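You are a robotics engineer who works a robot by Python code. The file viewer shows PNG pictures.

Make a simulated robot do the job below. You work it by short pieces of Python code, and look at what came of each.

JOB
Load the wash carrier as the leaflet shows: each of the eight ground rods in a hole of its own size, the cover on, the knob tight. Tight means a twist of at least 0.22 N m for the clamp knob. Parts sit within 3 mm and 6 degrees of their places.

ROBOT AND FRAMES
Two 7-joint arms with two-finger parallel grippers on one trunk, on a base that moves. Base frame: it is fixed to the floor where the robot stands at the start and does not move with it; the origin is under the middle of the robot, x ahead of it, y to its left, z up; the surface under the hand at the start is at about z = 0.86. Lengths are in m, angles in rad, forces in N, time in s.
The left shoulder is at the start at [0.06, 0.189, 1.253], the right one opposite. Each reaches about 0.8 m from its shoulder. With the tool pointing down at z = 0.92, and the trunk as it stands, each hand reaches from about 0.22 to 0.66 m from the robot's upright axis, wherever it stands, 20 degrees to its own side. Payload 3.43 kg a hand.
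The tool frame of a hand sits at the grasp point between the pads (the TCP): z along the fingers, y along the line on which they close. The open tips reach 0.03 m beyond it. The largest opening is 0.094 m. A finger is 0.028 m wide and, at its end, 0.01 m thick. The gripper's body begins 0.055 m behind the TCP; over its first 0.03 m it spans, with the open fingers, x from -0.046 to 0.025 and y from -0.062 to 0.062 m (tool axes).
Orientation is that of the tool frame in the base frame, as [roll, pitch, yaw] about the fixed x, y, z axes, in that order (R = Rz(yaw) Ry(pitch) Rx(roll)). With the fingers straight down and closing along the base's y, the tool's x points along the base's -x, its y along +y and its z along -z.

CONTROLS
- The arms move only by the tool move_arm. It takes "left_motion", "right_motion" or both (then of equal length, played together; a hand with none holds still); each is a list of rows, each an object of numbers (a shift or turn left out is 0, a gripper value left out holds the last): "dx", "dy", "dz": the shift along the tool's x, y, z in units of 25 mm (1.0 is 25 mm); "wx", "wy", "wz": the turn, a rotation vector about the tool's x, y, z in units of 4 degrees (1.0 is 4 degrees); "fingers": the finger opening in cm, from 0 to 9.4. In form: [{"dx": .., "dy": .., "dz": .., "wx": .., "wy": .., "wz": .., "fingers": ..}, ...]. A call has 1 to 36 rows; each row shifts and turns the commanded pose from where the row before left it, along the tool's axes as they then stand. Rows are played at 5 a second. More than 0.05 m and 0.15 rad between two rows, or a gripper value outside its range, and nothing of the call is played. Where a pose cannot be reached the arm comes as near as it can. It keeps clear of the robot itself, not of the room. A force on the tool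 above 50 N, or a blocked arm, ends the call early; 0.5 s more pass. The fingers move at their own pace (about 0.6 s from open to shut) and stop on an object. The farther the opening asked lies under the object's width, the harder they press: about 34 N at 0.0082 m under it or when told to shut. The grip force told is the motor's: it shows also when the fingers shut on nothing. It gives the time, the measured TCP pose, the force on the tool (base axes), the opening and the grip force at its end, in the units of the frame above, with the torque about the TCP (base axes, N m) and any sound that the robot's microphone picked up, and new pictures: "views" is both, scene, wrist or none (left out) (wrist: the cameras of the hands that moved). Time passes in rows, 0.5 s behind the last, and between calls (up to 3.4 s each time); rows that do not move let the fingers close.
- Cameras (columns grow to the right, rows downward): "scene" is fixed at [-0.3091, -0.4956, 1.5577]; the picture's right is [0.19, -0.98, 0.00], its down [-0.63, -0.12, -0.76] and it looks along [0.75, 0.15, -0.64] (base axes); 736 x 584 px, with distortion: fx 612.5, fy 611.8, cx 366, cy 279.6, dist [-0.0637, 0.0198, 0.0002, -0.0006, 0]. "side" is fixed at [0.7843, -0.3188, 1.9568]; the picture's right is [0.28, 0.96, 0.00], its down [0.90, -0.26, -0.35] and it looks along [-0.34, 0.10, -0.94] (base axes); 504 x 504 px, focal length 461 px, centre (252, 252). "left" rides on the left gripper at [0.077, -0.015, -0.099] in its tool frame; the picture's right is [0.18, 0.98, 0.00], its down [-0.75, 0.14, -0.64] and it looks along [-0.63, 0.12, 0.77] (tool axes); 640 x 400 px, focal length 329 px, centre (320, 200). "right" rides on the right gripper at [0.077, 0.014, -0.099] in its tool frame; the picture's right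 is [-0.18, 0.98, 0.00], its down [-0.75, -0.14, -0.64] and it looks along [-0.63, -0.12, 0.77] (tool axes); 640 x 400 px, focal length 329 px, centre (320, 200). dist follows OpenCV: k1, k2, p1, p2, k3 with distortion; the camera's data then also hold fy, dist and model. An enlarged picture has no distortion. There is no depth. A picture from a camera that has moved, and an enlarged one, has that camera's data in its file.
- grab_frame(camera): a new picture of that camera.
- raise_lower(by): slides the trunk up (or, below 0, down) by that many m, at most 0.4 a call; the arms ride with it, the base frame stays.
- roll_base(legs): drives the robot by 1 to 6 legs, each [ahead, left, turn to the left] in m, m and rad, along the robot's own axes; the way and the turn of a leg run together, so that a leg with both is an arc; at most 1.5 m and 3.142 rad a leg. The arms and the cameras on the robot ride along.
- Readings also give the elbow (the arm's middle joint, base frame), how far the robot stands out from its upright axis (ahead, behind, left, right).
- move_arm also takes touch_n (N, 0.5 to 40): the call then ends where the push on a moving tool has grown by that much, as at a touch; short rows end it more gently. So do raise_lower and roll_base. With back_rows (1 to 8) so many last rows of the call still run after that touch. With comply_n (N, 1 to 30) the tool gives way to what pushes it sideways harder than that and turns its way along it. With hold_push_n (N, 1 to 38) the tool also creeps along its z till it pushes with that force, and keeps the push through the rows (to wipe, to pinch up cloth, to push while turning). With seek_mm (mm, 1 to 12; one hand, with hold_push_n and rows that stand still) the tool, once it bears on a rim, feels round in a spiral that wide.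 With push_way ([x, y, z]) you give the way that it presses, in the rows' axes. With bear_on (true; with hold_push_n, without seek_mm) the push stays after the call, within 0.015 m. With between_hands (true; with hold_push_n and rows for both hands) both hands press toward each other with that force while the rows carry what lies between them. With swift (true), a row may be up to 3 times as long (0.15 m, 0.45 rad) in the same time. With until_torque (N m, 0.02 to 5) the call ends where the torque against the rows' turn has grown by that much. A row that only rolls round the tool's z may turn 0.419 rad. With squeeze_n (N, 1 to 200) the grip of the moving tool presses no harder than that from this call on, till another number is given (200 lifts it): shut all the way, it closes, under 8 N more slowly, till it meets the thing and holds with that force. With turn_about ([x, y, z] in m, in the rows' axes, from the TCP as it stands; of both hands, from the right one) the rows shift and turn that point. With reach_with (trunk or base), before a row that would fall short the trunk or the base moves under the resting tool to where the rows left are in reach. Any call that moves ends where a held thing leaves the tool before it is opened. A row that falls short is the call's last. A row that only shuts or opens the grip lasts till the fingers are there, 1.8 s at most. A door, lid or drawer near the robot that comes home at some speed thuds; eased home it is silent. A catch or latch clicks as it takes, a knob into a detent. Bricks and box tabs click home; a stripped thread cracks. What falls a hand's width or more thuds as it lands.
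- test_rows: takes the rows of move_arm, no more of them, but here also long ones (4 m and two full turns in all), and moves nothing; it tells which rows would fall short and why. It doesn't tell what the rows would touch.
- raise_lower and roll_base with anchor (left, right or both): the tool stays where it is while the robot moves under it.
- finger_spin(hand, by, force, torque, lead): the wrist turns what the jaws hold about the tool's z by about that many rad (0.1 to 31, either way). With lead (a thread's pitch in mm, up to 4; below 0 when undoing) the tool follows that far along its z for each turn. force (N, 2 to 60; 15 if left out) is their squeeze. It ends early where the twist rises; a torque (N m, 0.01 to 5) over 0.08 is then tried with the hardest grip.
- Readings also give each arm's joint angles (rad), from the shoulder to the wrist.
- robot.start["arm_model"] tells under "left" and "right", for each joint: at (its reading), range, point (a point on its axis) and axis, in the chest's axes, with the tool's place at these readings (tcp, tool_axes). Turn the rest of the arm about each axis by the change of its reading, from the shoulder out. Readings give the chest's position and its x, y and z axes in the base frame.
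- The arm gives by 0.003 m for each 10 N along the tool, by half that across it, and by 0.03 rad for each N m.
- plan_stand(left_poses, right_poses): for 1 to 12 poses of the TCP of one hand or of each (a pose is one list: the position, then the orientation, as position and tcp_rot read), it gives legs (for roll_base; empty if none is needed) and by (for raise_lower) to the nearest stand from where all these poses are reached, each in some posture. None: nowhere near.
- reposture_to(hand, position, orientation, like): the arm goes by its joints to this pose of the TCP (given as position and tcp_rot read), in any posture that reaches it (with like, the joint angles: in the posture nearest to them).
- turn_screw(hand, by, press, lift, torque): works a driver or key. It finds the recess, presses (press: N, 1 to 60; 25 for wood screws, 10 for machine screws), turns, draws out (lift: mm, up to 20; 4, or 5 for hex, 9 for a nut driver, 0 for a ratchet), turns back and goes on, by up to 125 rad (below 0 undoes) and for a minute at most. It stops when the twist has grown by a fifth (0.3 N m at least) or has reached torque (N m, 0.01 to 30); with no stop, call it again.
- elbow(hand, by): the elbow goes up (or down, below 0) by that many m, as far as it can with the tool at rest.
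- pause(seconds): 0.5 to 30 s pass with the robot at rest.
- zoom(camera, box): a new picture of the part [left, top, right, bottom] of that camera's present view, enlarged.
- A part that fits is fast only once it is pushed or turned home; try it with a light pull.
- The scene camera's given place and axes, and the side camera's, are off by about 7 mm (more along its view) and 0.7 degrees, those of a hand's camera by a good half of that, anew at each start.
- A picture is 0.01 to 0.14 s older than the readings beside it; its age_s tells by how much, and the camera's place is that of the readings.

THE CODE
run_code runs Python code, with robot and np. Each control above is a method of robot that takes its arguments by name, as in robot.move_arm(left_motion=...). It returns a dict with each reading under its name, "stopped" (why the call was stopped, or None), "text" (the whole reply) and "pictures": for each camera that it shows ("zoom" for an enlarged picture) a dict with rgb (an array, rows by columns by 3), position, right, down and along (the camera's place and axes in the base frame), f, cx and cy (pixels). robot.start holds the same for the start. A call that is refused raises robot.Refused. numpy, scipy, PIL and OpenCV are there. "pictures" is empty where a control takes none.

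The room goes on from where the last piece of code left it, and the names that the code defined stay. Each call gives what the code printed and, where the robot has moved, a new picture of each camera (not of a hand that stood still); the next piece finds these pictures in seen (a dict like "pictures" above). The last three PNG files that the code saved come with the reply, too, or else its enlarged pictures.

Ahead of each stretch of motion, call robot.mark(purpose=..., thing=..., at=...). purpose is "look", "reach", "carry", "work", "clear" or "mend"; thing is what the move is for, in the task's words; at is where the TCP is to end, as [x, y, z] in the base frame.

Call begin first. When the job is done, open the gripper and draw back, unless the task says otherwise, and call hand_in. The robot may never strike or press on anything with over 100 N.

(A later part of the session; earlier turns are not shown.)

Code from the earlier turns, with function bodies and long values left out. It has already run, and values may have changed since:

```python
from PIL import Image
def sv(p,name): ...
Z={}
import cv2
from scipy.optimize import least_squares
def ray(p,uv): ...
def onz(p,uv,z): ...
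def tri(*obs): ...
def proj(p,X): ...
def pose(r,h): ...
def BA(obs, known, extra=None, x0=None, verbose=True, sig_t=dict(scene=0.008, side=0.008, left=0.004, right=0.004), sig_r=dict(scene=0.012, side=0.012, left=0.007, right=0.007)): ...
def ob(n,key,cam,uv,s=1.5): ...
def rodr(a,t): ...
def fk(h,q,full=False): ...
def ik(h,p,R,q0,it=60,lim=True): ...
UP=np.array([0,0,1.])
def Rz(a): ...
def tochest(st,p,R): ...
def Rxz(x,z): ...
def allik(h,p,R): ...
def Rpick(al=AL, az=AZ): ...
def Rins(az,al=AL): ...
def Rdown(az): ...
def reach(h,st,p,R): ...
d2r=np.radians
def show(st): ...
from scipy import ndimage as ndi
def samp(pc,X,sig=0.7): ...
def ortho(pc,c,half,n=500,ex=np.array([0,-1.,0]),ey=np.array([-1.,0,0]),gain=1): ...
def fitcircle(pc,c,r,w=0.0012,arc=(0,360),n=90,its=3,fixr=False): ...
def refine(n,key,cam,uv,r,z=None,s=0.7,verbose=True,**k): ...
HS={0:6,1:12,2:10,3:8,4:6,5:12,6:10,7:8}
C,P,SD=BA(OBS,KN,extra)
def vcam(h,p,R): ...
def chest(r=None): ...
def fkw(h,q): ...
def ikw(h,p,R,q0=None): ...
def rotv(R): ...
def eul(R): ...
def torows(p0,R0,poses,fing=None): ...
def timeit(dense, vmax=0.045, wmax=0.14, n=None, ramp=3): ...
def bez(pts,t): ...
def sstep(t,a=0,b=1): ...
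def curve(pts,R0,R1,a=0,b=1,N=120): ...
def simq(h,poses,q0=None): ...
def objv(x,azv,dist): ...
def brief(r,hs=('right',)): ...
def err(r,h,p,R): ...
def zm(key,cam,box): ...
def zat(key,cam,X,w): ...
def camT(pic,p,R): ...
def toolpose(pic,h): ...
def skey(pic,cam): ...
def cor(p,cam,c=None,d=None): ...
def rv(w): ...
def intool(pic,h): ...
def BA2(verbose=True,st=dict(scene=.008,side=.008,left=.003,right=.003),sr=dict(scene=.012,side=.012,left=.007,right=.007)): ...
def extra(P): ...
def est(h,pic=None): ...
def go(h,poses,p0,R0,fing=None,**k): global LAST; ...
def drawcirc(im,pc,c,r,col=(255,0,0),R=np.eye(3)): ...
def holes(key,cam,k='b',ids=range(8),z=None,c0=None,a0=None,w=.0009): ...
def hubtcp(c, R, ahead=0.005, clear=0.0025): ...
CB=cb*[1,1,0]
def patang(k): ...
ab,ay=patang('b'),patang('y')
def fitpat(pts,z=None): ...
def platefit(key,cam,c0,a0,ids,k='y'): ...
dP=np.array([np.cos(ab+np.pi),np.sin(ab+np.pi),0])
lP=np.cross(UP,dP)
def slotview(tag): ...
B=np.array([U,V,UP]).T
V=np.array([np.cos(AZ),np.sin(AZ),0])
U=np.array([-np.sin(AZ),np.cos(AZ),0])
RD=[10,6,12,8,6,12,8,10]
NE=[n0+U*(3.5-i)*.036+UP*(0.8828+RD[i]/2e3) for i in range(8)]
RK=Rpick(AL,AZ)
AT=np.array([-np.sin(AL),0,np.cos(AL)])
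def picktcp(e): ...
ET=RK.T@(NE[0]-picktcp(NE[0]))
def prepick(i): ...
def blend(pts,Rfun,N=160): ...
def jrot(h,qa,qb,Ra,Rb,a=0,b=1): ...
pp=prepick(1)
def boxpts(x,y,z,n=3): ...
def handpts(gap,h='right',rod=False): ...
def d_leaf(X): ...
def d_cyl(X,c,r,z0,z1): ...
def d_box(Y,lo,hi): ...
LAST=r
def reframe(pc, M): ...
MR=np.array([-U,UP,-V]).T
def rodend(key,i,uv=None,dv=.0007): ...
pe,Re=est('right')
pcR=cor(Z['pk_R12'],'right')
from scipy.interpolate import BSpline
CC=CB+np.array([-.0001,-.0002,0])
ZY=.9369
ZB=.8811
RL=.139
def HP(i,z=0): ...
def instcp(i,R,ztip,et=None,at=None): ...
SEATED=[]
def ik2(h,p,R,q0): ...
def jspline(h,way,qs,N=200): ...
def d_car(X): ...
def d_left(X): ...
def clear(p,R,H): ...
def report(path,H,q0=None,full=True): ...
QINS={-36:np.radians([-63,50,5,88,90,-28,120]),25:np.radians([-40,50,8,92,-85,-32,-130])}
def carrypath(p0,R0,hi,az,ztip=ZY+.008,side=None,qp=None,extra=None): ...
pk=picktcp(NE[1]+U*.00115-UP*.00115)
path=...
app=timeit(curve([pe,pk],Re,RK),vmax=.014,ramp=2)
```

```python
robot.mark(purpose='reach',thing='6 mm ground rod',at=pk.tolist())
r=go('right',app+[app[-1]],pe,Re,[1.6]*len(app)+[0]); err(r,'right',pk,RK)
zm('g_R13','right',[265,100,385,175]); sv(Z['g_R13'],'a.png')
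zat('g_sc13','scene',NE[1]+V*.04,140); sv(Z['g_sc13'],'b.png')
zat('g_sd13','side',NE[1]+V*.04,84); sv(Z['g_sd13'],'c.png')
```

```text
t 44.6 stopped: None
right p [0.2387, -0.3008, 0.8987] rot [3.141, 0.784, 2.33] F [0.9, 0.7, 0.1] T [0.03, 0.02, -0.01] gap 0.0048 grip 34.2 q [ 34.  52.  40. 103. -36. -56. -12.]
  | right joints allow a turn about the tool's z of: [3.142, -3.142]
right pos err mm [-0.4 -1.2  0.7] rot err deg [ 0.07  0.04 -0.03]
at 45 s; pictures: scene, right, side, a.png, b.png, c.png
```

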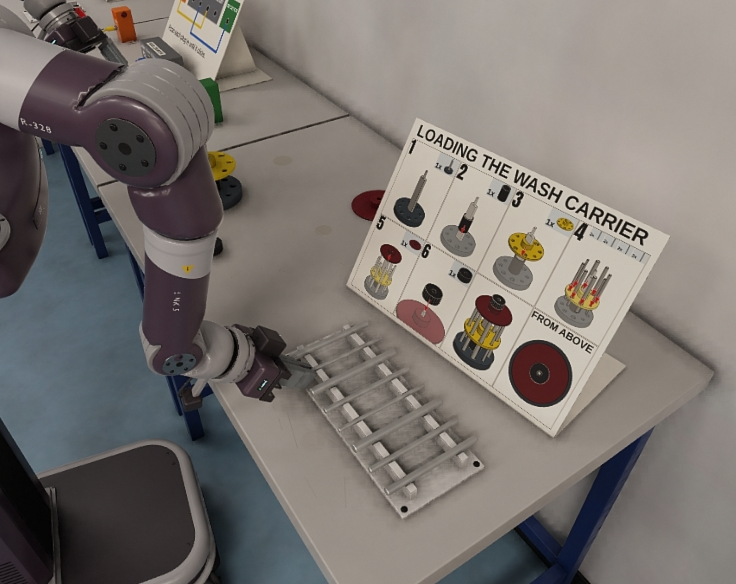

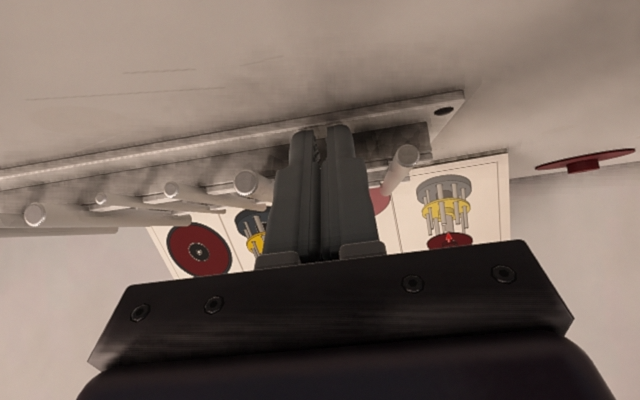

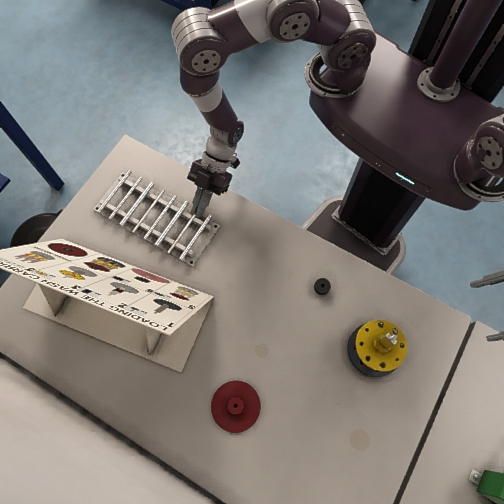

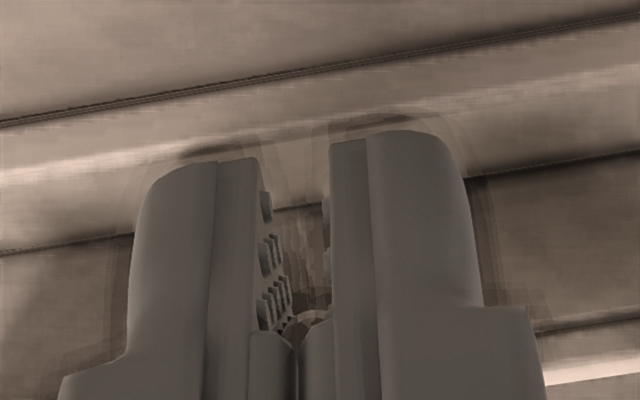

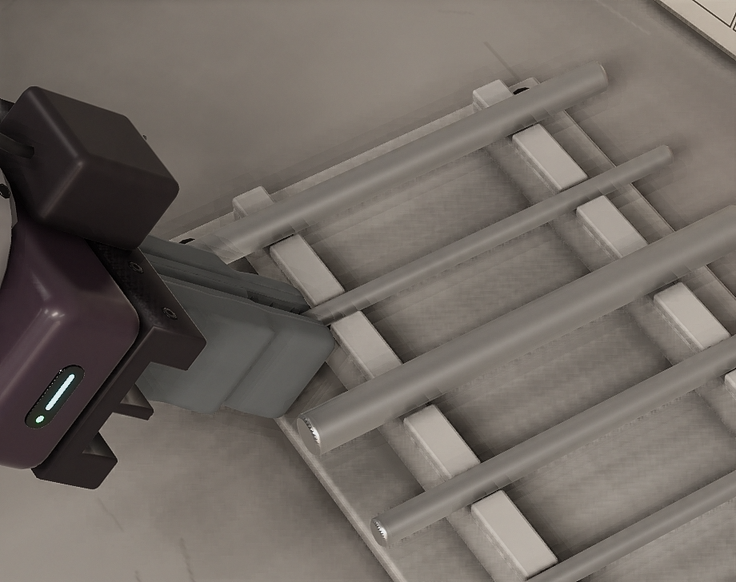

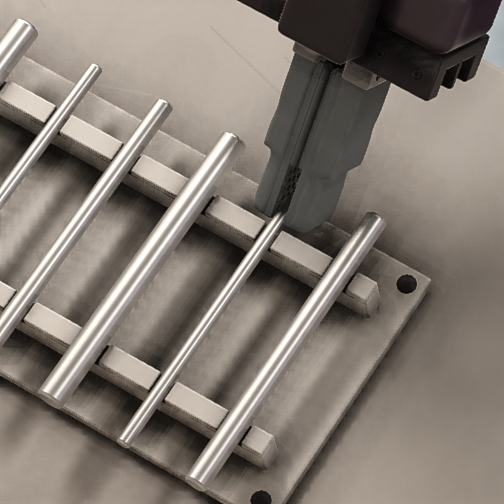

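```python
path,pT,RT=carrypath(pk,RK,4,-36,ztip=ZY+.010,side=-U*.08+V*.04,extra=(-8,-20,10,16,0,0,0))
robot.mark(purpose='carry',thing='6 mm ground rod',at=pT.tolist())
r=go('right',path[:2],pk,RK); err(r,'right',*path[1])
def drawrod(key,cam,a,b,r,im=None):
    pc=cor(Z[key],cam); im=Z[key]['rgb'].copy() if im is None else im
    n=np.cross(b-a,(a+b)/2-pc['position']); n/=np.linalg.norm(n)
    Q=np.array([a+n*r,b+n*r,b-n*r,a-n*r]); cv2.polylines(im,[np.round(proj(pc,Q)*16).astype(np.int32)],True,(255,0,0),1,cv2.LINE_AA,4); return im
pe,Re=est('right'); a=pe+Re@ET; b=a+RL*(Re@AT)
zat('g_sc14','scene',(a+b)/2,140); zat('g_sd14','side',(a+b)/2,84)
Image.fromarray(drawrod('g_sc14','scene',a,b,.003)).save('a.png'); Image.fromarray(drawrod('g_sd14','side',a,b,.003)).save('b.png')
```

```text
t 45.5 stopped: None
right p [0.2445, -0.3015, 0.9447] rot [3.135, 0.775, 2.321] F [0.2, 0.6, -0.3] T [0.02, 0.03, -0.01] gap 0.0048 grip 34.6 q [ 32.  42.  39. 111. -36. -54.  -9.]
  | right joints allow a turn about the tool's z of: [3.142, -2.967]
right pos err mm [-0.4 -1.6  1.7] rot err deg [0.37 0.24 0.19]
at 45 s; pictures: scene, right, side, a.png, b.png
```

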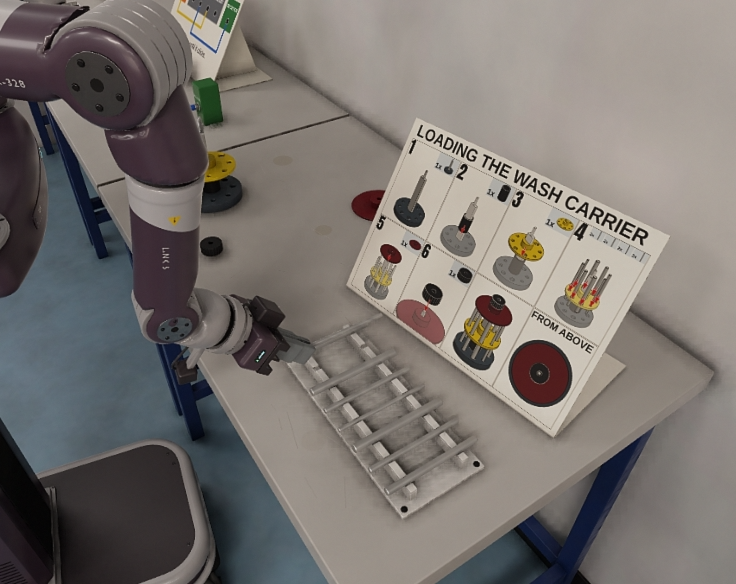

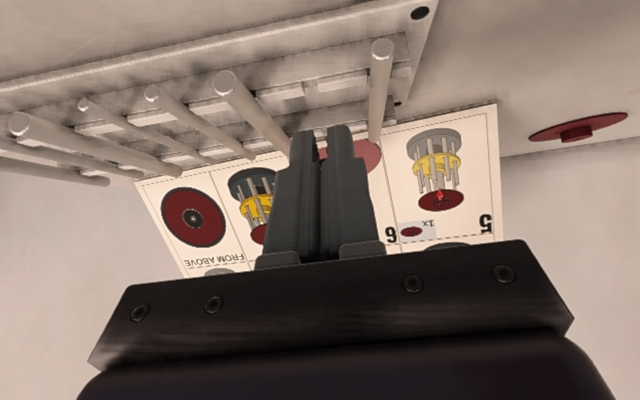

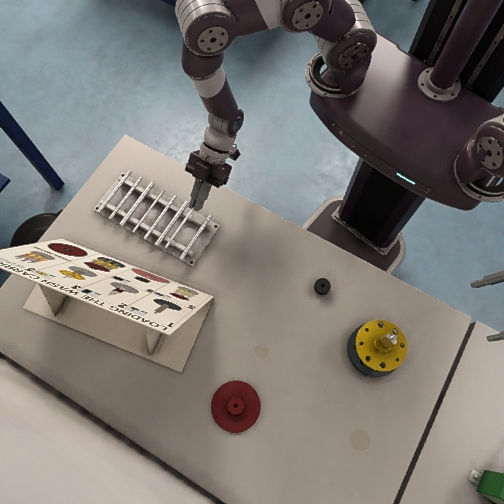

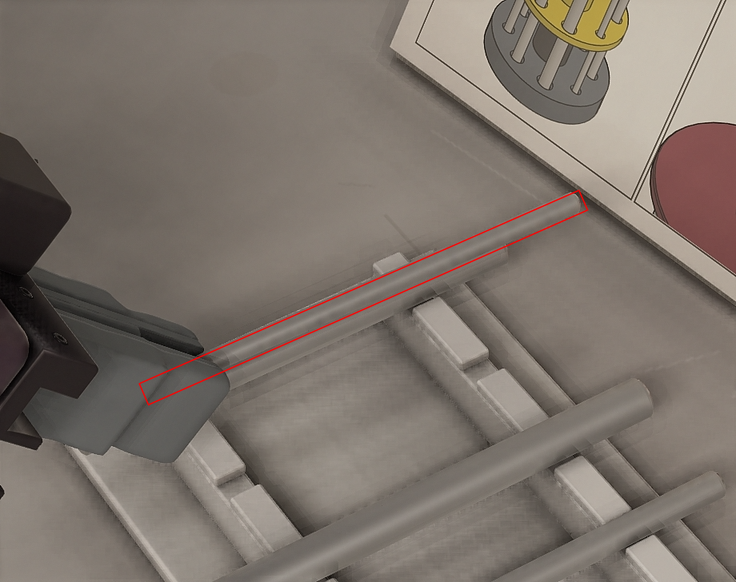

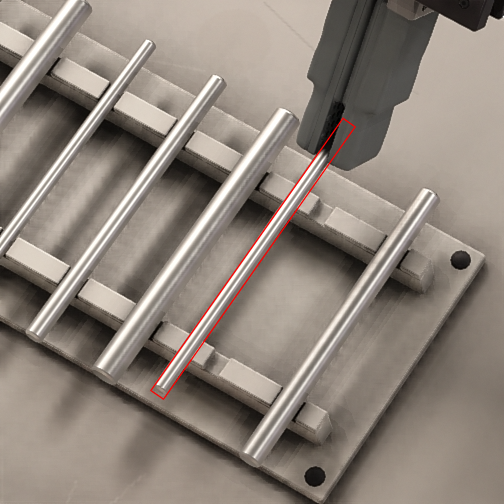

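```python
r=go('right',path[2:],*path[1]); err(r,'right',pT,RT)
def hoverviews(hi,tag):
    pe,Re=est('right'); a=pe+Re@ET; b=a+RL*(Re@AT); print('tip rel hole',(b-HP(hi,ZY))*1e3,'lean',np.degrees((Re@AT)[:2]))
    zat('h_L'+tag,'left',HP(hi,.96),300); zat('h_sd'+tag,'side',HP(hi,.96),84); zat('h_sc'+tag,'scene',HP(hi,.97),123)
    for k,c,f in (('h_L','left','a'),('h_sd','side','b'),('h_sc','scene','c')):
        Image.fromarray(drawrod(k+tag,c,a,b,HS[hi]/2e3)).save(f+'.png')
    return pe,Re
pe,Re=hoverviews(4,'15')
```

```text
t 51.0 stopped: None
right p [0.728, 0.0276, 1.097] rot [-3.137, -0.783, -0.626] F [-0.4, -0.2, -0.5] T [0.01, 0.01, 0.02] gap 0.0048 grip 34.3 q [-64.  44.  15.  79. 100. -29. 112.]
  | right joints allow a turn about the tool's z of: [1.745, -4.887]
right pos err mm [-0.6  0.4  2.5] rot err deg [0.23 0.   0.32]
tip rel hole [-1.0148  2.1232 12.7195] lean [-0.0514  0.3981]
at 51 s; pictures: scene, right, side, a.png, b.png, c.png
```

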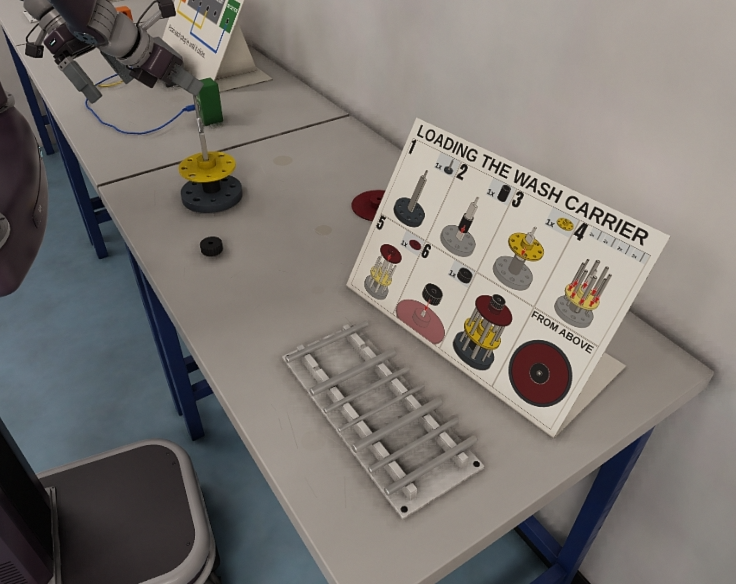

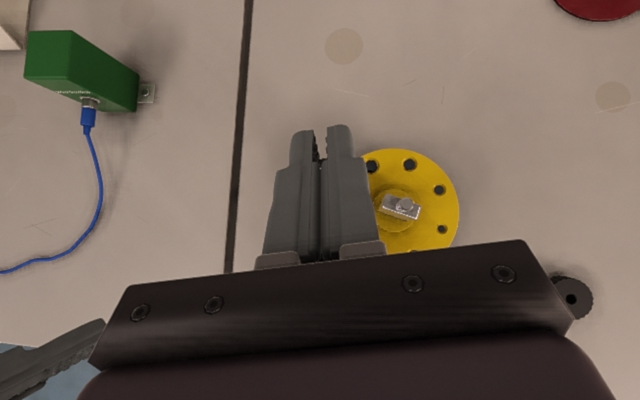

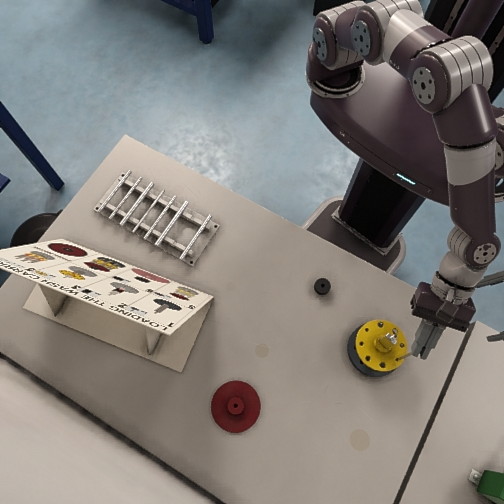

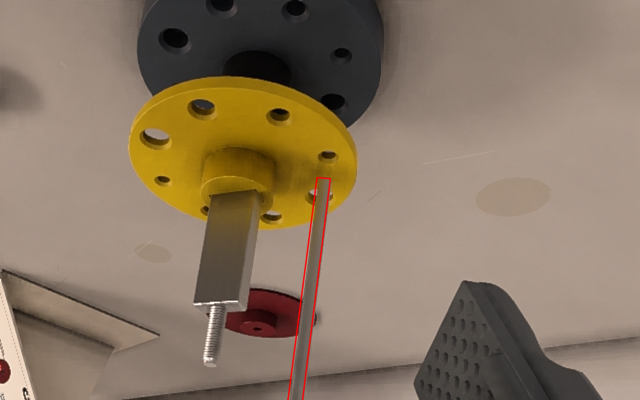

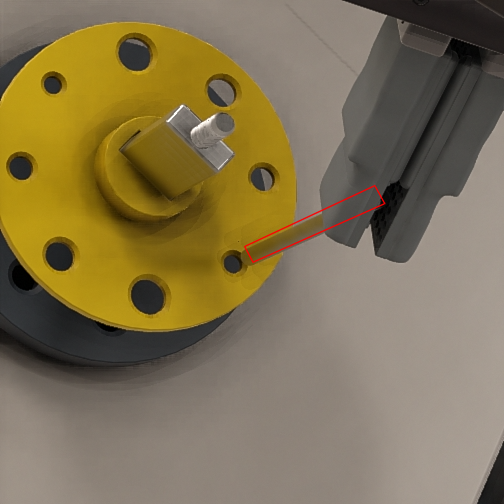

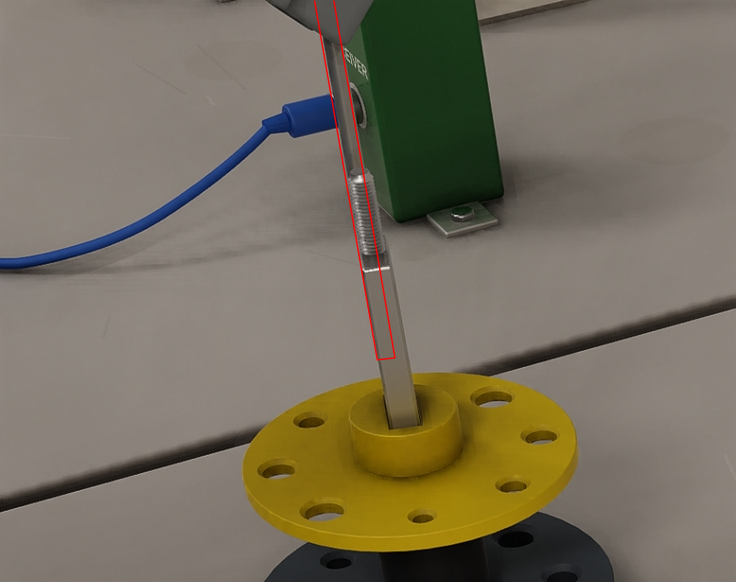

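```python
def platepat(key,cam,ids,z=None,c0=None,verbose=True):
    pc=cor(Z[key],cam); z=ZY if z is None else z; pts={}; H_,W_=pc['rgb'].shape[:2]
    base=CC if c0 is None else c0
    for i in ids:
        X=HP(i,z)-CC+base; u,v=proj(pc,X)
        if not(15<u<W_-15 and 10<v<H_-10): continue
        try: c,rr,e=fitcircle(pc,X,HS[i]/2e3+.0018,w=.0011,its=4)
        except Exception: continue
        if abs(rr-HS[i]/2e3-.0018)<.00022 and e<.12: pts[i]=c-HP(i,z)
    if not pts: print(key,'no holes'); return None
    d=np.median(np.array(list(pts.values())),0)
    if verbose: print(key,'plate offset',np.round(d[:2]*1e3,2),{i:np.round((x-d)[:2]*1e3,1).tolist() for i,x in pts.items()})
    return d
def rodcontour(x,r,pos,zmax):
    tip=x[:3]; ax=np.array([x[3],x[4],1.]); ax/=np.linalg.norm(ax)
    t=pos-tip; t=t-ax*(t@ax); t/=np.linalg.norm(t); n=np.cross(ax,t)
    s=np.linspace(.003,zmax,36)[:,None]; th=np.linspace(-1.15,1.15,24)[:,None]
    arc=t*np.cos(th)+n*np.sin(th)
    X=np.vstack([tip+ax*s+n*r,tip+ax*s-n*r,tip+ax*.0005+arc*(r-.0001)])
    return X,np.vstack([np.tile(n,(36,1)),np.tile(-n,(36,1)),arc])
def fitrod(views,tip0,lean0,r,draw=True):
    # views: list of (pc,zmax)
    x0=np.concatenate([tip0,lean0]); x=x0.copy()
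    Gs=[ndi.gaussian_filter(pc['rgb'].astype(np.float32),(.8,.8,0)) for pc,_ in views]
    def prof(pc,g,x,zmax,w):
        X,N=rodcontour(x,r,pc['position'],zmax); uv=proj(pc,X)
        T=np.gradient(uv,axis=0)
        for k in (35,71): T[k]=T[k-1]; T[k+1]=T[k+2]
        nn=np.stack([T[:,1],-T[:,0]],1); nn/=np.linalg.norm(nn,axis=1)[:,None]
        sc=pc['f']/np.linalg.norm(x[:3]-pc['position']); o=np.linspace(-w,w,41)*sc
        Q=uv[:,None]+nn[:,None]*o[None,:,None]
        I=np.stack([ndi.map_coordinates(g[...,c],[Q[...,1],Q[...,0]],order=1,cval=np.nan) for c in range(3)],-1)
        G=np.nan_to_num(np.linalg.norm(np.gradient(I,axis=1),axis=-1))/(o[1]-o[0]); return uv,nn,o,G,sc
    for w in (.002,.0012,.0007,.0005):
        M=[]
        for (pc,zmax),g in zip(views,Gs):
            uv,nn,o,G,sc=prof(pc,g,x,zmax,w); Gc=np.sqrt(G)*np.exp(-.5*(o/o[-1]/1.2)**2)
            if w>.001:   # both flanks together, and the end as a whole
                a=Gc[:36].sum(0)+(Gc[36:72].sum(0) if nn[0]@nn[36]>0 else Gc[36:72].sum(0)[::-1]); k=a.argmax(); k2=k if nn[0]@nn[36]>0 else 40-k
                kk=np.array([k]*36+[k2]*36+[Gc[78:90].sum(0).argmax()]*24); Gc=Gc*np.exp(-.5*((np.arange(41)[None]-kk[:,None])*(w/20)/.0004)**2)
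            k=Gc.argmax(1); wt=np.minimum(G[np.arange(len(k)),k]/3,1)*(k>0)*(k<40)
            M.append((pc,zmax,uv+nn*o[k][:,None],nn,wt,sc))
        def f(x):
            R_=[(x-x0)/[.002,.002,.003,.012,.012]]
            for pc,zmax,E,nn,wt,sc in M: R_.append(wt*((proj(pc,rodcontour(x,r,pc['position'],zmax)[0])-E)*nn).sum(1)/sc/.0002)
            return np.concatenate(R_)
        s=least_squares(f,x,loss='cauchy',x_scale=[.001,.001,.001,.01,.01]); x=s.x
    if draw:
        ims=[]
        for pc,zmax,E,nn,wt,sc in M:
            k=2; im=cv2.resize(pc['rgb'],None,fx=k,fy=k,interpolation=cv2.INTER_CUBIC)
            for u in proj(pc,rodcontour(x,r,pc['position'],zmax)[0]): cv2.circle(im,(int(round(u[0]*k+.5)),int(round(u[1]*k+.5))),1,(255,0,0),-1)
            u,v=proj(pc,x[:3]+UP*.012)*k; l=int(np.clip(u-250,0,im.shape[1]-500)); t=int(np.clip(v-250,0,im.shape[0]-500)); ims.append(im[t:t+500,l:l+500])
        Image.fromarray(np.hstack(ims)).save('a.png')
    return x
def shifted(pc,d):
    q=dict(pc); q['position']=pc['position']-d; return q
def measure(hi,tag,usescene=False):
    pe,Re=est('right'); free=[i for i in range(8) if i!=hi and i not in SEATED]
    zm('h_R'+tag,'right',[220,80,500,255]); dR=platepat('h_R'+tag,'right',free)
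    if dR is not None: pe=pe-dR
    tip=pe+Re@(ET+RL*AT); ax=-(Re@AT)
    print('by hand pose: tip',np.round((tip-HP(hi,ZY))*1e3,2),'lean deg',np.round(np.degrees(ax[:2]),2))
    views=[]
    for cam,w,zm_ in (('left',230,.085),('side',84,.075))+((('scene',123,.1),) if usescene else ()):
        k='h_'+cam+tag; zat(k,cam,(HP(hi)+CC)/2+UP*.96 if cam!='side' else HP(hi,.96),w); d=platepat(k,cam,free)
        views.append((shifted(cor(Z[k],cam),d if d is not None else 0),zm_))
    x=fitrod(views,tip,ax[:2]/ax[2],HS[hi]/2e3)
    print('by outline:   tip',np.round((x[:3]-HP(hi,ZY))*1e3,2),'lean deg',np.round(np.degrees(x[3:]),2))
    return pe,Re,x
pe,Re,x=measure(4,'15')
```

```text
h_R15 plate offset [-0.43  0.63] {0: [0.0, -0.1], 7: [-0.0, 0.1]}
by hand pose: tip [-0.59  1.49 12.72] lean deg [ 0.05 -0.4 ]
h_left15 plate offset [ 0.31 -0.53] {0: [-0.0, -0.1], 1: [0.1, 0.0], 2: [0.0, -0.2], 3: [-0.1, 0.0], 5: [-0.2, 0.1], 6: [0.1, 0.1], 7: [0.3, -0.1]}
h_side15 plate offset [0.06 0.11] {0: [-0.0, 0.0], 1: [0.0, -0.0], 2: [-0.0, -0.0], 3: [0.0, -0.1], 5: [-0.0, 0.0], 6: [0.0, 0.0], 7: [0.0, 0.0]}
by outline:   tip [-0.09  1.   13.37] lean deg [-0.92  6.88]
at 51 s; pictures: a.png
```

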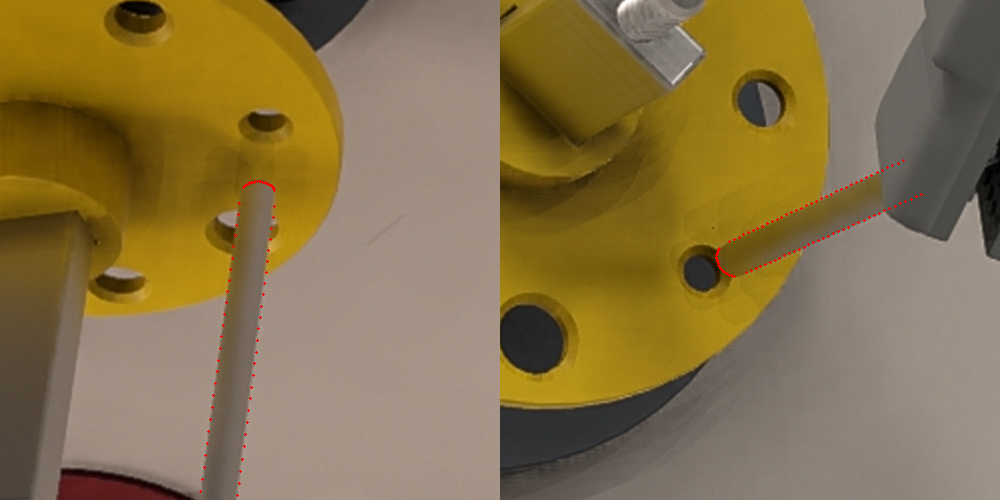

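```python
import inspect
def fitrod(views,tip0,lean0,r,ty,draw=True):
    x0=np.concatenate([tip0,lean0]); x=x0.copy(); ty=ty[:2]/np.linalg.norm(ty[:2]); tx=np.array([-ty[1],ty[0]])
    Gs=[ndi.gaussian_filter(pc['rgb'].astype(np.float32),(.8,.8,0)) for pc,_ in views]
    def prof(pc,g,x,zmax,w):
        X,N=rodcontour(x,r,pc['position'],zmax); uv=proj(pc,X)
        T=np.gradient(uv,axis=0)
        for k in (35,71): T[k]=T[k-1]; T[k+1]=T[k+2]
        nn=np.stack([T[:,1],-T[:,0]],1); nn/=np.linalg.norm(nn,axis=1)[:,None]
        sc=pc['f']/np.linalg.norm(x[:3]-pc['position']); o=np.linspace(-w,w,41)*sc
        Q=uv[:,None]+nn[:,None]*o[None,:,None]
        I=np.stack([ndi.map_coordinates(g[...,c],[Q[...,1],Q[...,0]],order=1,cval=np.nan) for c in range(3)],-1)
        G=np.nan_to_num(np.linalg.norm(np.gradient(I,axis=1),axis=-1))/(o[1]-o[0]); return uv,nn,o,G,sc
    for w in (.0025,.0012,.0007,.0005):
        M=[]
        for (pc,zmax),g in zip(views,Gs):
            uv,nn,o,G,sc=prof(pc,g,x,zmax,w); Gc=np.sqrt(G)*np.exp(-.5*(o/o[-1]/1.2)**2)
            if w>.001:
                a=Gc[:72].sum(0); k=a.argmax()
                kk=np.array([k]*72+[Gc[78:90].sum(0).argmax()]*24); Gc=Gc*np.exp(-.5*((np.arange(41)[None]-kk[:,None])*(w/20)/.0005)**2)
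            k=Gc.argmax(1); wt=np.minimum(G[np.arange(len(k)),k]/3,1)*(k>0)*(k<40)
            M.append((pc,zmax,uv+nn*o[k][:,None],nn,wt,sc))
        def f(x):
            d=x-x0; top=d[:2]+d[3:]*.13
            R_=[np.array([top@ty/.0004,top@tx/.001,d[2]/.002,d[3:]@ty/.003,d[3:]@tx/.012])]
            for pc,zmax,E,nn,wt,sc in M:
                e=wt*((proj(pc,rodcontour(x,r,pc['position'],zmax)[0])-E)*nn).sum(1)/sc/.0002
                R_.append(.4*np.sign(e)*np.sqrt(np.log1p(e*e)))
            return np.concatenate(R_)
        s=least_squares(f,x,x_scale=[.001,.001,.001,.01,.01]); x=s.x
    if draw:
        ims=[]
        for pc,zmax,E,nn,wt,sc in M:
            k=2; im=cv2.resize(pc['rgb'],None,fx=k,fy=k,interpolation=cv2.INTER_CUBIC)
            for u in proj(pc,rodcontour(x,r,pc['position'],zmax)[0]): cv2.circle(im,(int(round(u[0]*k+.5)),int(round(u[1]*k+.5))),1,(255,0,0),-1)
            u,v=proj(pc,x[:3]+UP*.012)*k; l=int(np.clip(u-250,0,im.shape[1]-500)); t=int(np.clip(v-250,0,im.shape[0]-500)); ims.append(im[t:t+500,l:l+500])
        Image.fromarray(np.hstack(ims)).save('a.png')
    return x
def measure(hi,tag,cams=('left','side')):
    pe,Re=est('right'); free=[i for i in range(8) if i!=hi and i not in SEATED]
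    zm('h_R'+tag,'right',[200,80,500,268]); dR=platepat('h_R'+tag,'right',free)
    if dR is not None: pe=pe-dR
    tip=pe+Re@(ET+RL*AT); ax=-(Re@AT)
    print('by hand pose: tip',np.round((tip-HP(hi,ZY))*1e3,2),'lean deg',np.round(np.degrees(ax[:2]),2))
    views=[]
    for cam in cams:
        w,zm_=dict(left=(230,.085),side=(84,.07),scene=(123,.1))[cam]
        k='h_'+cam+tag; zat(k,cam,(HP(hi)+CC)/2+UP*.96,w); d=platepat(k,cam,free)
        views.append((shifted(cor(Z[k],cam),d if d is not None else 0),zm_))
    x=fitrod(views,tip,ax[:2]/ax[2],HS[hi]/2e3,Re[:,1])
    print('by outline:   tip',np.round((x[:3]-HP(hi,ZY))*1e3,2),'lean deg',np.round(np.degrees(x[3:]),2))
    return pe,Re,x
pe,Re,x=measure(4,'15')
```

```text
h_R15 plate offset [-0.4   0.62] {0: [0.0, -0.1], 7: [-0.0, 0.1]}
by hand pose: tip [-0.62  1.5  12.72] lean deg [ 0.05 -0.4 ]
h_left15 plate offset [ 0.29 -0.53] {0: [-0.0, -0.1], 1: [0.1, -0.0], 2: [0.0, -0.2], 3: [-0.1, 0.0], 5: [-0.1, 0.2], 6: [0.0, 0.3]}
h_side15 plate offset [0.06 0.09] {0: [0.0, 0.0], 1: [0.0, -0.0], 2: [-0.0, -0.0], 3: [-0.0, -0.0], 5: [-0.0, 0.1], 6: [0.0, 0.0], 7: [0.0, 0.0]}
by outline:   tip [-0.09  1.28 13.16] lean deg [-0.09 -0.33]
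at 51 s; pictures: a.png
```

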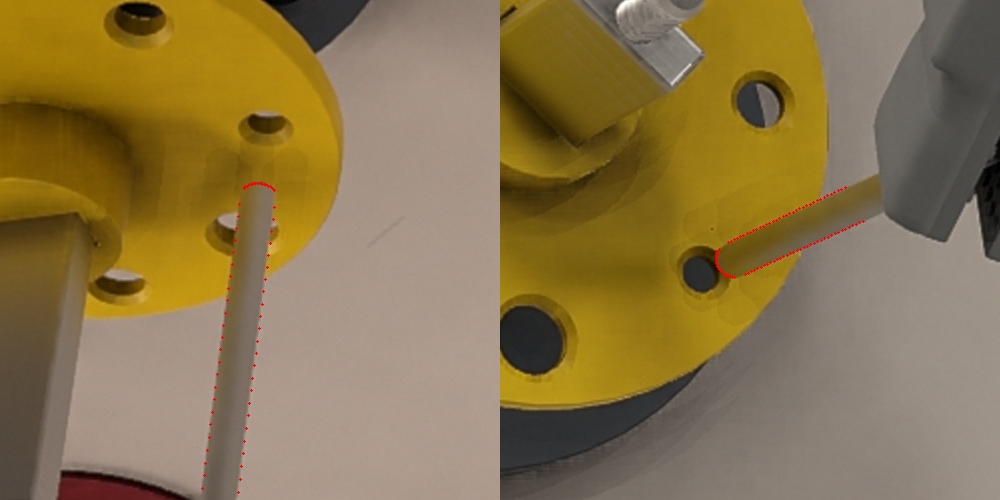

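```python
def insert(hi,pe,Re,x,zend,tn=4):
    ax=np.array([x[3],x[4],1.]); ax/=np.linalg.norm(ax); Q=rv(np.cross(ax,UP)); R1=Q@Re
    tt=Re.T@(x[:3]-pe); z0=x[2]
    zs=[max(z0-.006,min(z0-.001,ZY+.003))]+list(np.linspace(ZY+.002,zend,5)[1:])
    poses=[(HP(hi,z)-R1@tt,R1) for z in zs]
    print('clear at seat',clear(*poses[-1],handpts(HS[hi]/1e3+.005)))
    robot.mark(purpose='carry',thing=f'{HS[hi]} mm ground rod',at=poses[-1][0].tolist())
    pr0=pose(LAST,'right')[0]
    r=go('right',poses,pe,Re,touch_n=tn)
    pr1,Rr1=pose(r,'right'); tip=pe+(pr1-pr0)+Rr1@tt
    print('tip rel base hole (mm)',np.round((tip-HP(hi,ZB))*1e3,1))
    return tip,R1
tip,R1=insert(4,pe,Re,x,ZB-.018)
zat('i_L16','left',CC+UP*.945,330); sv(Z['i_L16'],'a.png')
```

```text
clear at seat [400 467   5 195  16]
t 54.7 stopped: stopped in row 5 (right hand): the force on the tool changed by as much as was asked; the commanded pose now lies on the row's line, as far along as the tool got
right p [0.7295, 0.0247, 1.0265] rot [3.141, -0.787, -0.621] F [0.4, 0.2, 0.7] T [0.11, -0.06, 0.02] gap 0.0048 grip 34.4 q [-63.  51.  21.  72.  89. -29. 124.]
  | right joints allow a turn about the tool's z of: [1.571, -5.236]
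  | stopped in row 5 (right hand): the force on the tool changed by as much as was asked; the commanded pose now lies on the row's line, as far along as the tool got
tip rel base hole (mm) [ 1.7 -2.8 -1.5]
at 55 s; pictures: scene, right, side, a.png
```

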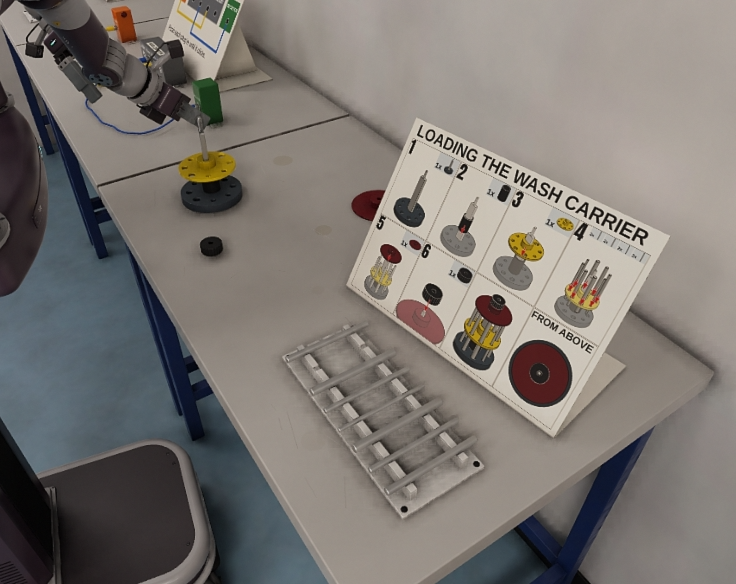

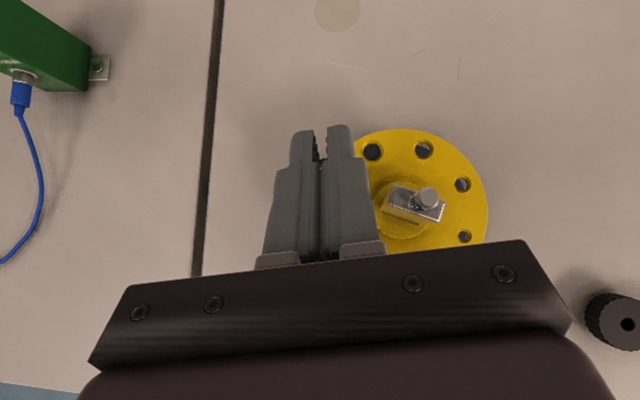

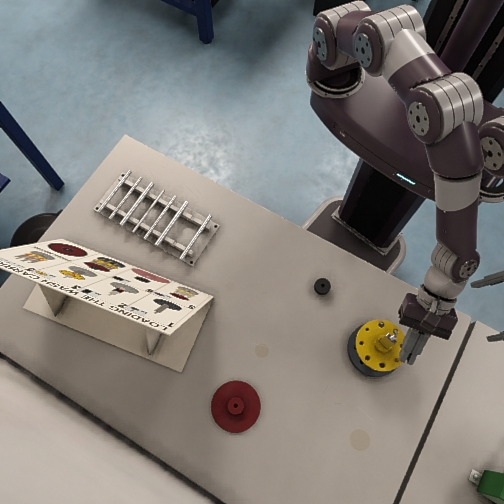

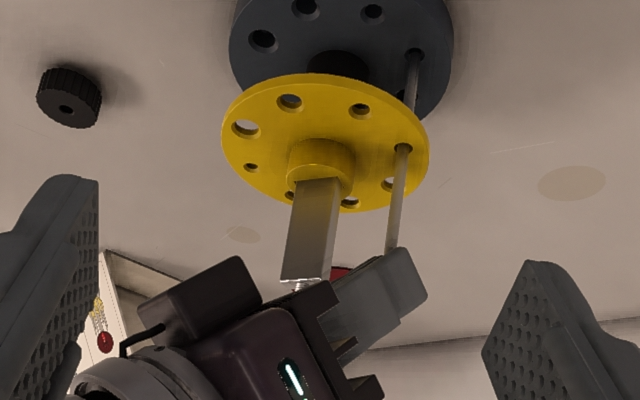

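```python
zat('i_L16b','left',HP(4,.90),110); sv(Z['i_L16b'],'a.png')
pe,Re=est('right'); zm('i_R16','right',[330,110,530,235]); dR=platepat('i_R16','right',[5,6,7,0]); pe=pe-dR
top=pe+Re@ET; tip=top+RL*(Re@AT)
print('top rel',(top-HP(4))*1e3,'tip rel',(tip-HP(4,ZB))*1e3,np.degrees(-(Re@AT)[:2]))
zat('i_sd16','side',CC+UP*.95,84); platepat('i_sd16','side',[0,1,5,6,7]); platepat('i_L16','left',[0,1,2,3]); holes('i_L16','left',ids=[1,3]);
sv(Z['i_sd16'],'b.png')
```

```text
i_R16 plate offset [-0.67 -0.34] {7: [0.0, 0.0]}
top rel [   1.3147   -2.5261 1016.9808] tip rel [ 1.329  -2.5142 -3.1192] [-0.0059 -0.0049]
i_sd16 plate offset [-0.99  0.25] {6: [0.0, -0.4], 7: [-0.0, 0.4]}
i_L16 plate offset [0.84 0.64] {2: [0.1, 0.4], 3: [-0.1, -0.4]}
i_L16 1 [-0.1  0.5] r 8.3 e 0.07
i_L16 3 [-0.2  0.5] r 6.26 e 0.07
at 55 s; pictures: a.png, b.png
```

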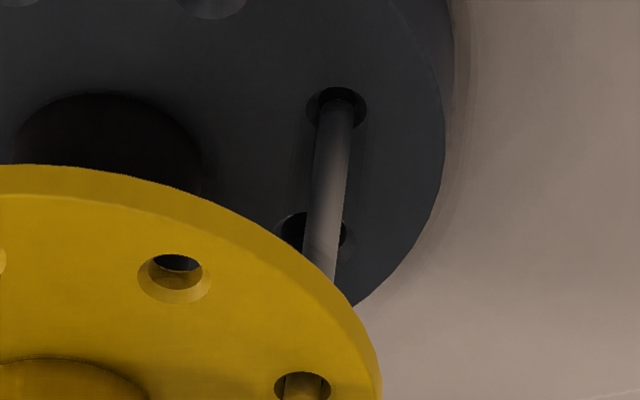

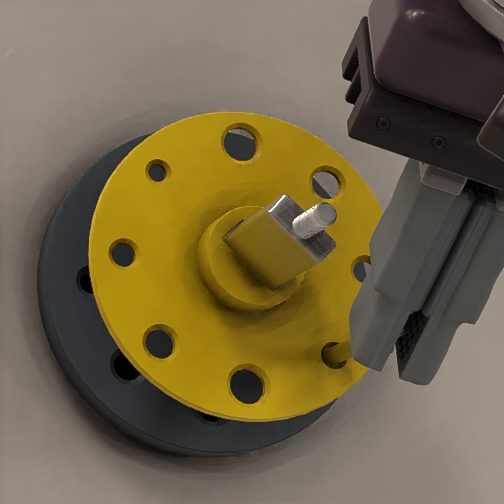

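```python
dxy=np.array([-.0016,.0022,0])
poses=[(pe+dxy+UP*.0005,Re),(pe+dxy-UP*.008,Re),(pe+dxy-UP*.017,Re)]
pr0=pose(LAST,'right')[0]
robot.mark(purpose='carry',thing='6 mm ground rod',at=poses[-1][0].tolist())
r=go('right',poses,pe,Re,touch_n=6)
d=pose(r,'right')[0]-pr0; print('moved',d*1e3,'tip rel',(tip+d-HP(4,ZB))*1e3)
zat('i_L17','left',HP(4,.90),110); sv(Z['i_L17'],'a.png')
zat('i_sd17','side',CC+UP*.95,84); platepat('i_sd17','side',[0,1,5,6,7]);
```

```text
t 56.2 stopped: stopped in row 3 (right hand): the force on the tool changed by as much as was asked; the commanded pose now lies on the row's line, as far along as the tool got
right p [0.7275, 0.0271, 1.0157] rot [-3.14, -0.792, -0.622] F [0.9, 0.3, -0.7] T [-0.01, -0.14, 0.0] gap 0.0048 grip 34.7 q [-64.  52.  23.  71.  87. -29. 127.]
  | right joints allow a turn about the tool's z of: [1.571, -5.236]
  | stopped in row 3 (right hand): the force on the tool changed by as much as was asked; the commanded pose now lies on the row's line, as far along as the tool got
moved [ -2.    2.4 -10.8] tip rel [ -0.671   -0.1142 -13.9192]
i_sd17 plate offset [0.29 0.38] {0: [0.0, -0.8], 5: [-0.1, 0.3], 6: [0.3, 0.0]}
at 56 s; pictures: scene, right, side, a.png
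```

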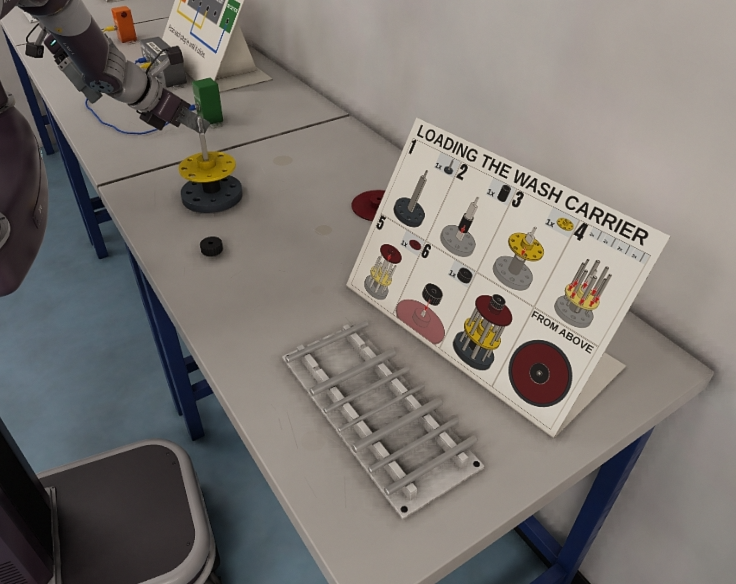

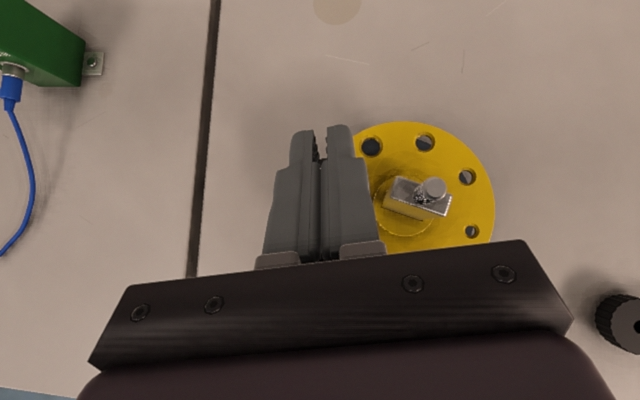

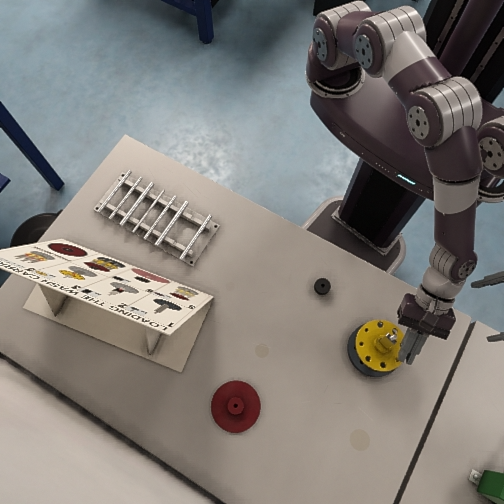

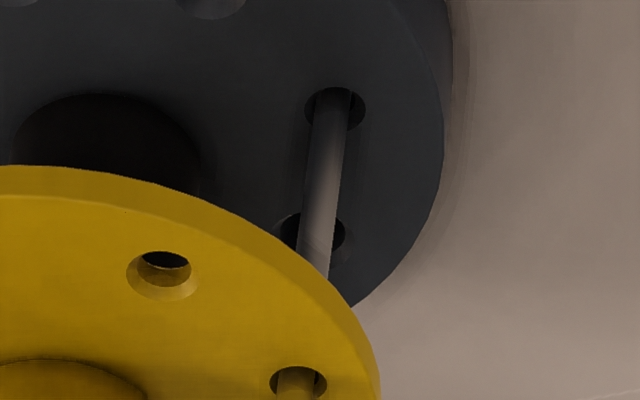

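```python
def returnpath(p0,R0,ri,extra=None,up=.10,side=None):
    pp=prepick(ri); dz=R0[:,2]*[1,1,0]; dz/=np.linalg.norm(dz)
    side=-U*.08 if side is None else side
    way=[(p0,R0),(p0+UP*up*.55,R0),(p0+UP*up+side*.15,R0),(p0+UP*up+side,R0),(pp-RK[:,2]*.04+UP*.08+U*.04,RK),(pp-RK[:,2]*.035,RK),(pp,RK)]
    qs=[]; q=np.array(LAST['right_joint angles'])
    for k,(a,b) in enumerate(way):
        if k==4: q=d2r(np.array([40,50,26,115,-45,-55,-10.]))
        q=ik2('right',a,b,q); qs.append(q)
    if extra is not None: qs.insert(4,(qs[3]+qs[4])/2+d2r(np.array(extra)))
    return timeit(jspline('right',way,qs),vmax=.047,wmax=.142),pp
SEATED.append(4)
pe,Re=pose(LAST,'right')
path,pp=returnpath(pe,Re,2,extra=(-8,-20,10,16,0,0,0))
report(path,handpts(.011))
print(robot.test_rows(right_motion=torows(pe,Re,path))['text'])
```

```text
[0.546 0.483 1.031] tip [0.548 0.497 0.883] [-63  59   3  85  84 -29 130   0] [403 473   2 210  24]
[0.544 0.483 1.062] tip [0.547 0.497 0.914] [-63  54   4  86  89 -29 124   0] [407 483  17 235  26]
[0.528 0.484 1.103] tip [0.53  0.499 0.956] [-62  46   6  89  92 -28 119   0] [402 486  36 262  52]
[0.485 0.49  1.116] tip [0.481 0.507 0.969] [-58  39  10  95  84 -27 122   0] [370 457  47 249  89]
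[0.442 0.499 1.116] tip [0.422 0.52  0.97 ] [-54  35  13  99  76 -27 120   0] [332 426  69 236 130]
[0.405 0.504 1.114] tip [0.369 0.53  0.973] [-51  32  16 102  70 -28 117   0] [295 402 102 224 162]
[0.371 0.507 1.113] tip [0.321 0.537 0.977] [-47  30  18 105  64 -29 113   0] [264 376 128 215 184]
[0.34  0.508 1.112] tip [0.276 0.543 0.982] [-44  27  19 108  59 -29 108   0] [236 349 143 210 199]
[0.31  0.508 1.11 ] tip [0.234 0.547 0.989] [-41  25  21 110  54 -30 104   0] [212 325 163 209 217]
[0.281 0.506 1.108] tip [0.195 0.551 0.996] [-37  23  23 112  49 -31  99   0] [193 303 187 212 236]
[0.254 0.502 1.106] tip [0.159 0.553 1.004] [-34  22  24 114  44 -32  94   0] [178 278 209 218 257]
[0.228 0.497 1.103] tip [0.127 0.554 1.011] [-30  20  26 116  39 -33  88   0] [167 255 216 222 273]
[0.202 0.491 1.101] tip [0.097 0.555 1.019] [-27  19  27 118  34 -34  83   0] [162 234 227 223 284]
[0.179 0.483 1.097] tip [0.071 0.555 1.025] [-23  18  29 120  28 -35  77   0] [160 216 242 230 299]
[0.156 0.475 1.094] tip [0.048 0.555 1.031] [-19  17  30 122  23 -36  71   0] [162 200 261 240 314]
[0.134 0.466 1.089] tip [0.028 0.554 1.036] [-14  16  31 124  18 -37  65   0] [166 186 277 244 332]
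[0.113 0.456 1.085] tip [0.01  0.552 1.039] [-10  15  32 125  12 -38  59   0] [172 175 296 242 347]
[0.093 0.445 1.08 ] tip [-0.004  0.55   1.04 ] [ -5  15  33 126   6 -39  52   0] [180 162 312 247 364]
[0.073 0.434 1.074] tip [-0.016  0.547  1.04 ] [  0  15  34 127   0 -40  45   0] [190 149 330 255 386]
[0.054 0.422 1.068] tip [-0.026  0.543  1.038] [  6  16  34 128  -6 -42  38   0] [200 138 352 263 411]
[0.035 0.409 1.06 ] tip [-0.033  0.538  1.034] [ 12  17  35 128 -13 -43  31   0] [209 130 378 276 440]
[0.017 0.396 1.052] tip [-0.039  0.531  1.029] [ 18  19  35 128 -20 -45  23   0] [219 122 408 296 472]
[-0.001  0.381  1.043] tip [-0.043  0.522  1.021] [ 25  21  35 128 -27 -46  14   0] [228 113 427 320 506]
[-0.02   0.366  1.03 ] tip [-0.048  0.51   1.01 ] [ 32  25  34 127 -35 -48   5   0] [238 103 448 331 529]
[-0.043  0.349  1.007] tip [-0.054  0.496  0.991] [ 40  32  32 125 -42 -50  -5   0] [244  86 473 346 558]
[-0.064  0.341  0.968] tip [-0.065  0.488  0.954] [ 46  44  29 120 -47 -53 -12   0] [237  56 487 355 582]
[-0.07   0.348  0.939] tip [-0.071  0.496  0.926] [ 45  52  26 116 -46 -54 -14   0] [221  31 487 351 590]
[-0.071  0.357  0.927] tip [-0.071  0.505  0.914] [ 44  55  24 114 -45 -54 -14   0] [209  16 483 346 591]
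28 rows; q6 max -27.0 |q7| max 130.0 ik 0.0 min clear (leaflet,rack,carrier,knob,left) [160  56  47 209  89]
every row is in reach
at 56 s; pictures: scene, side
```

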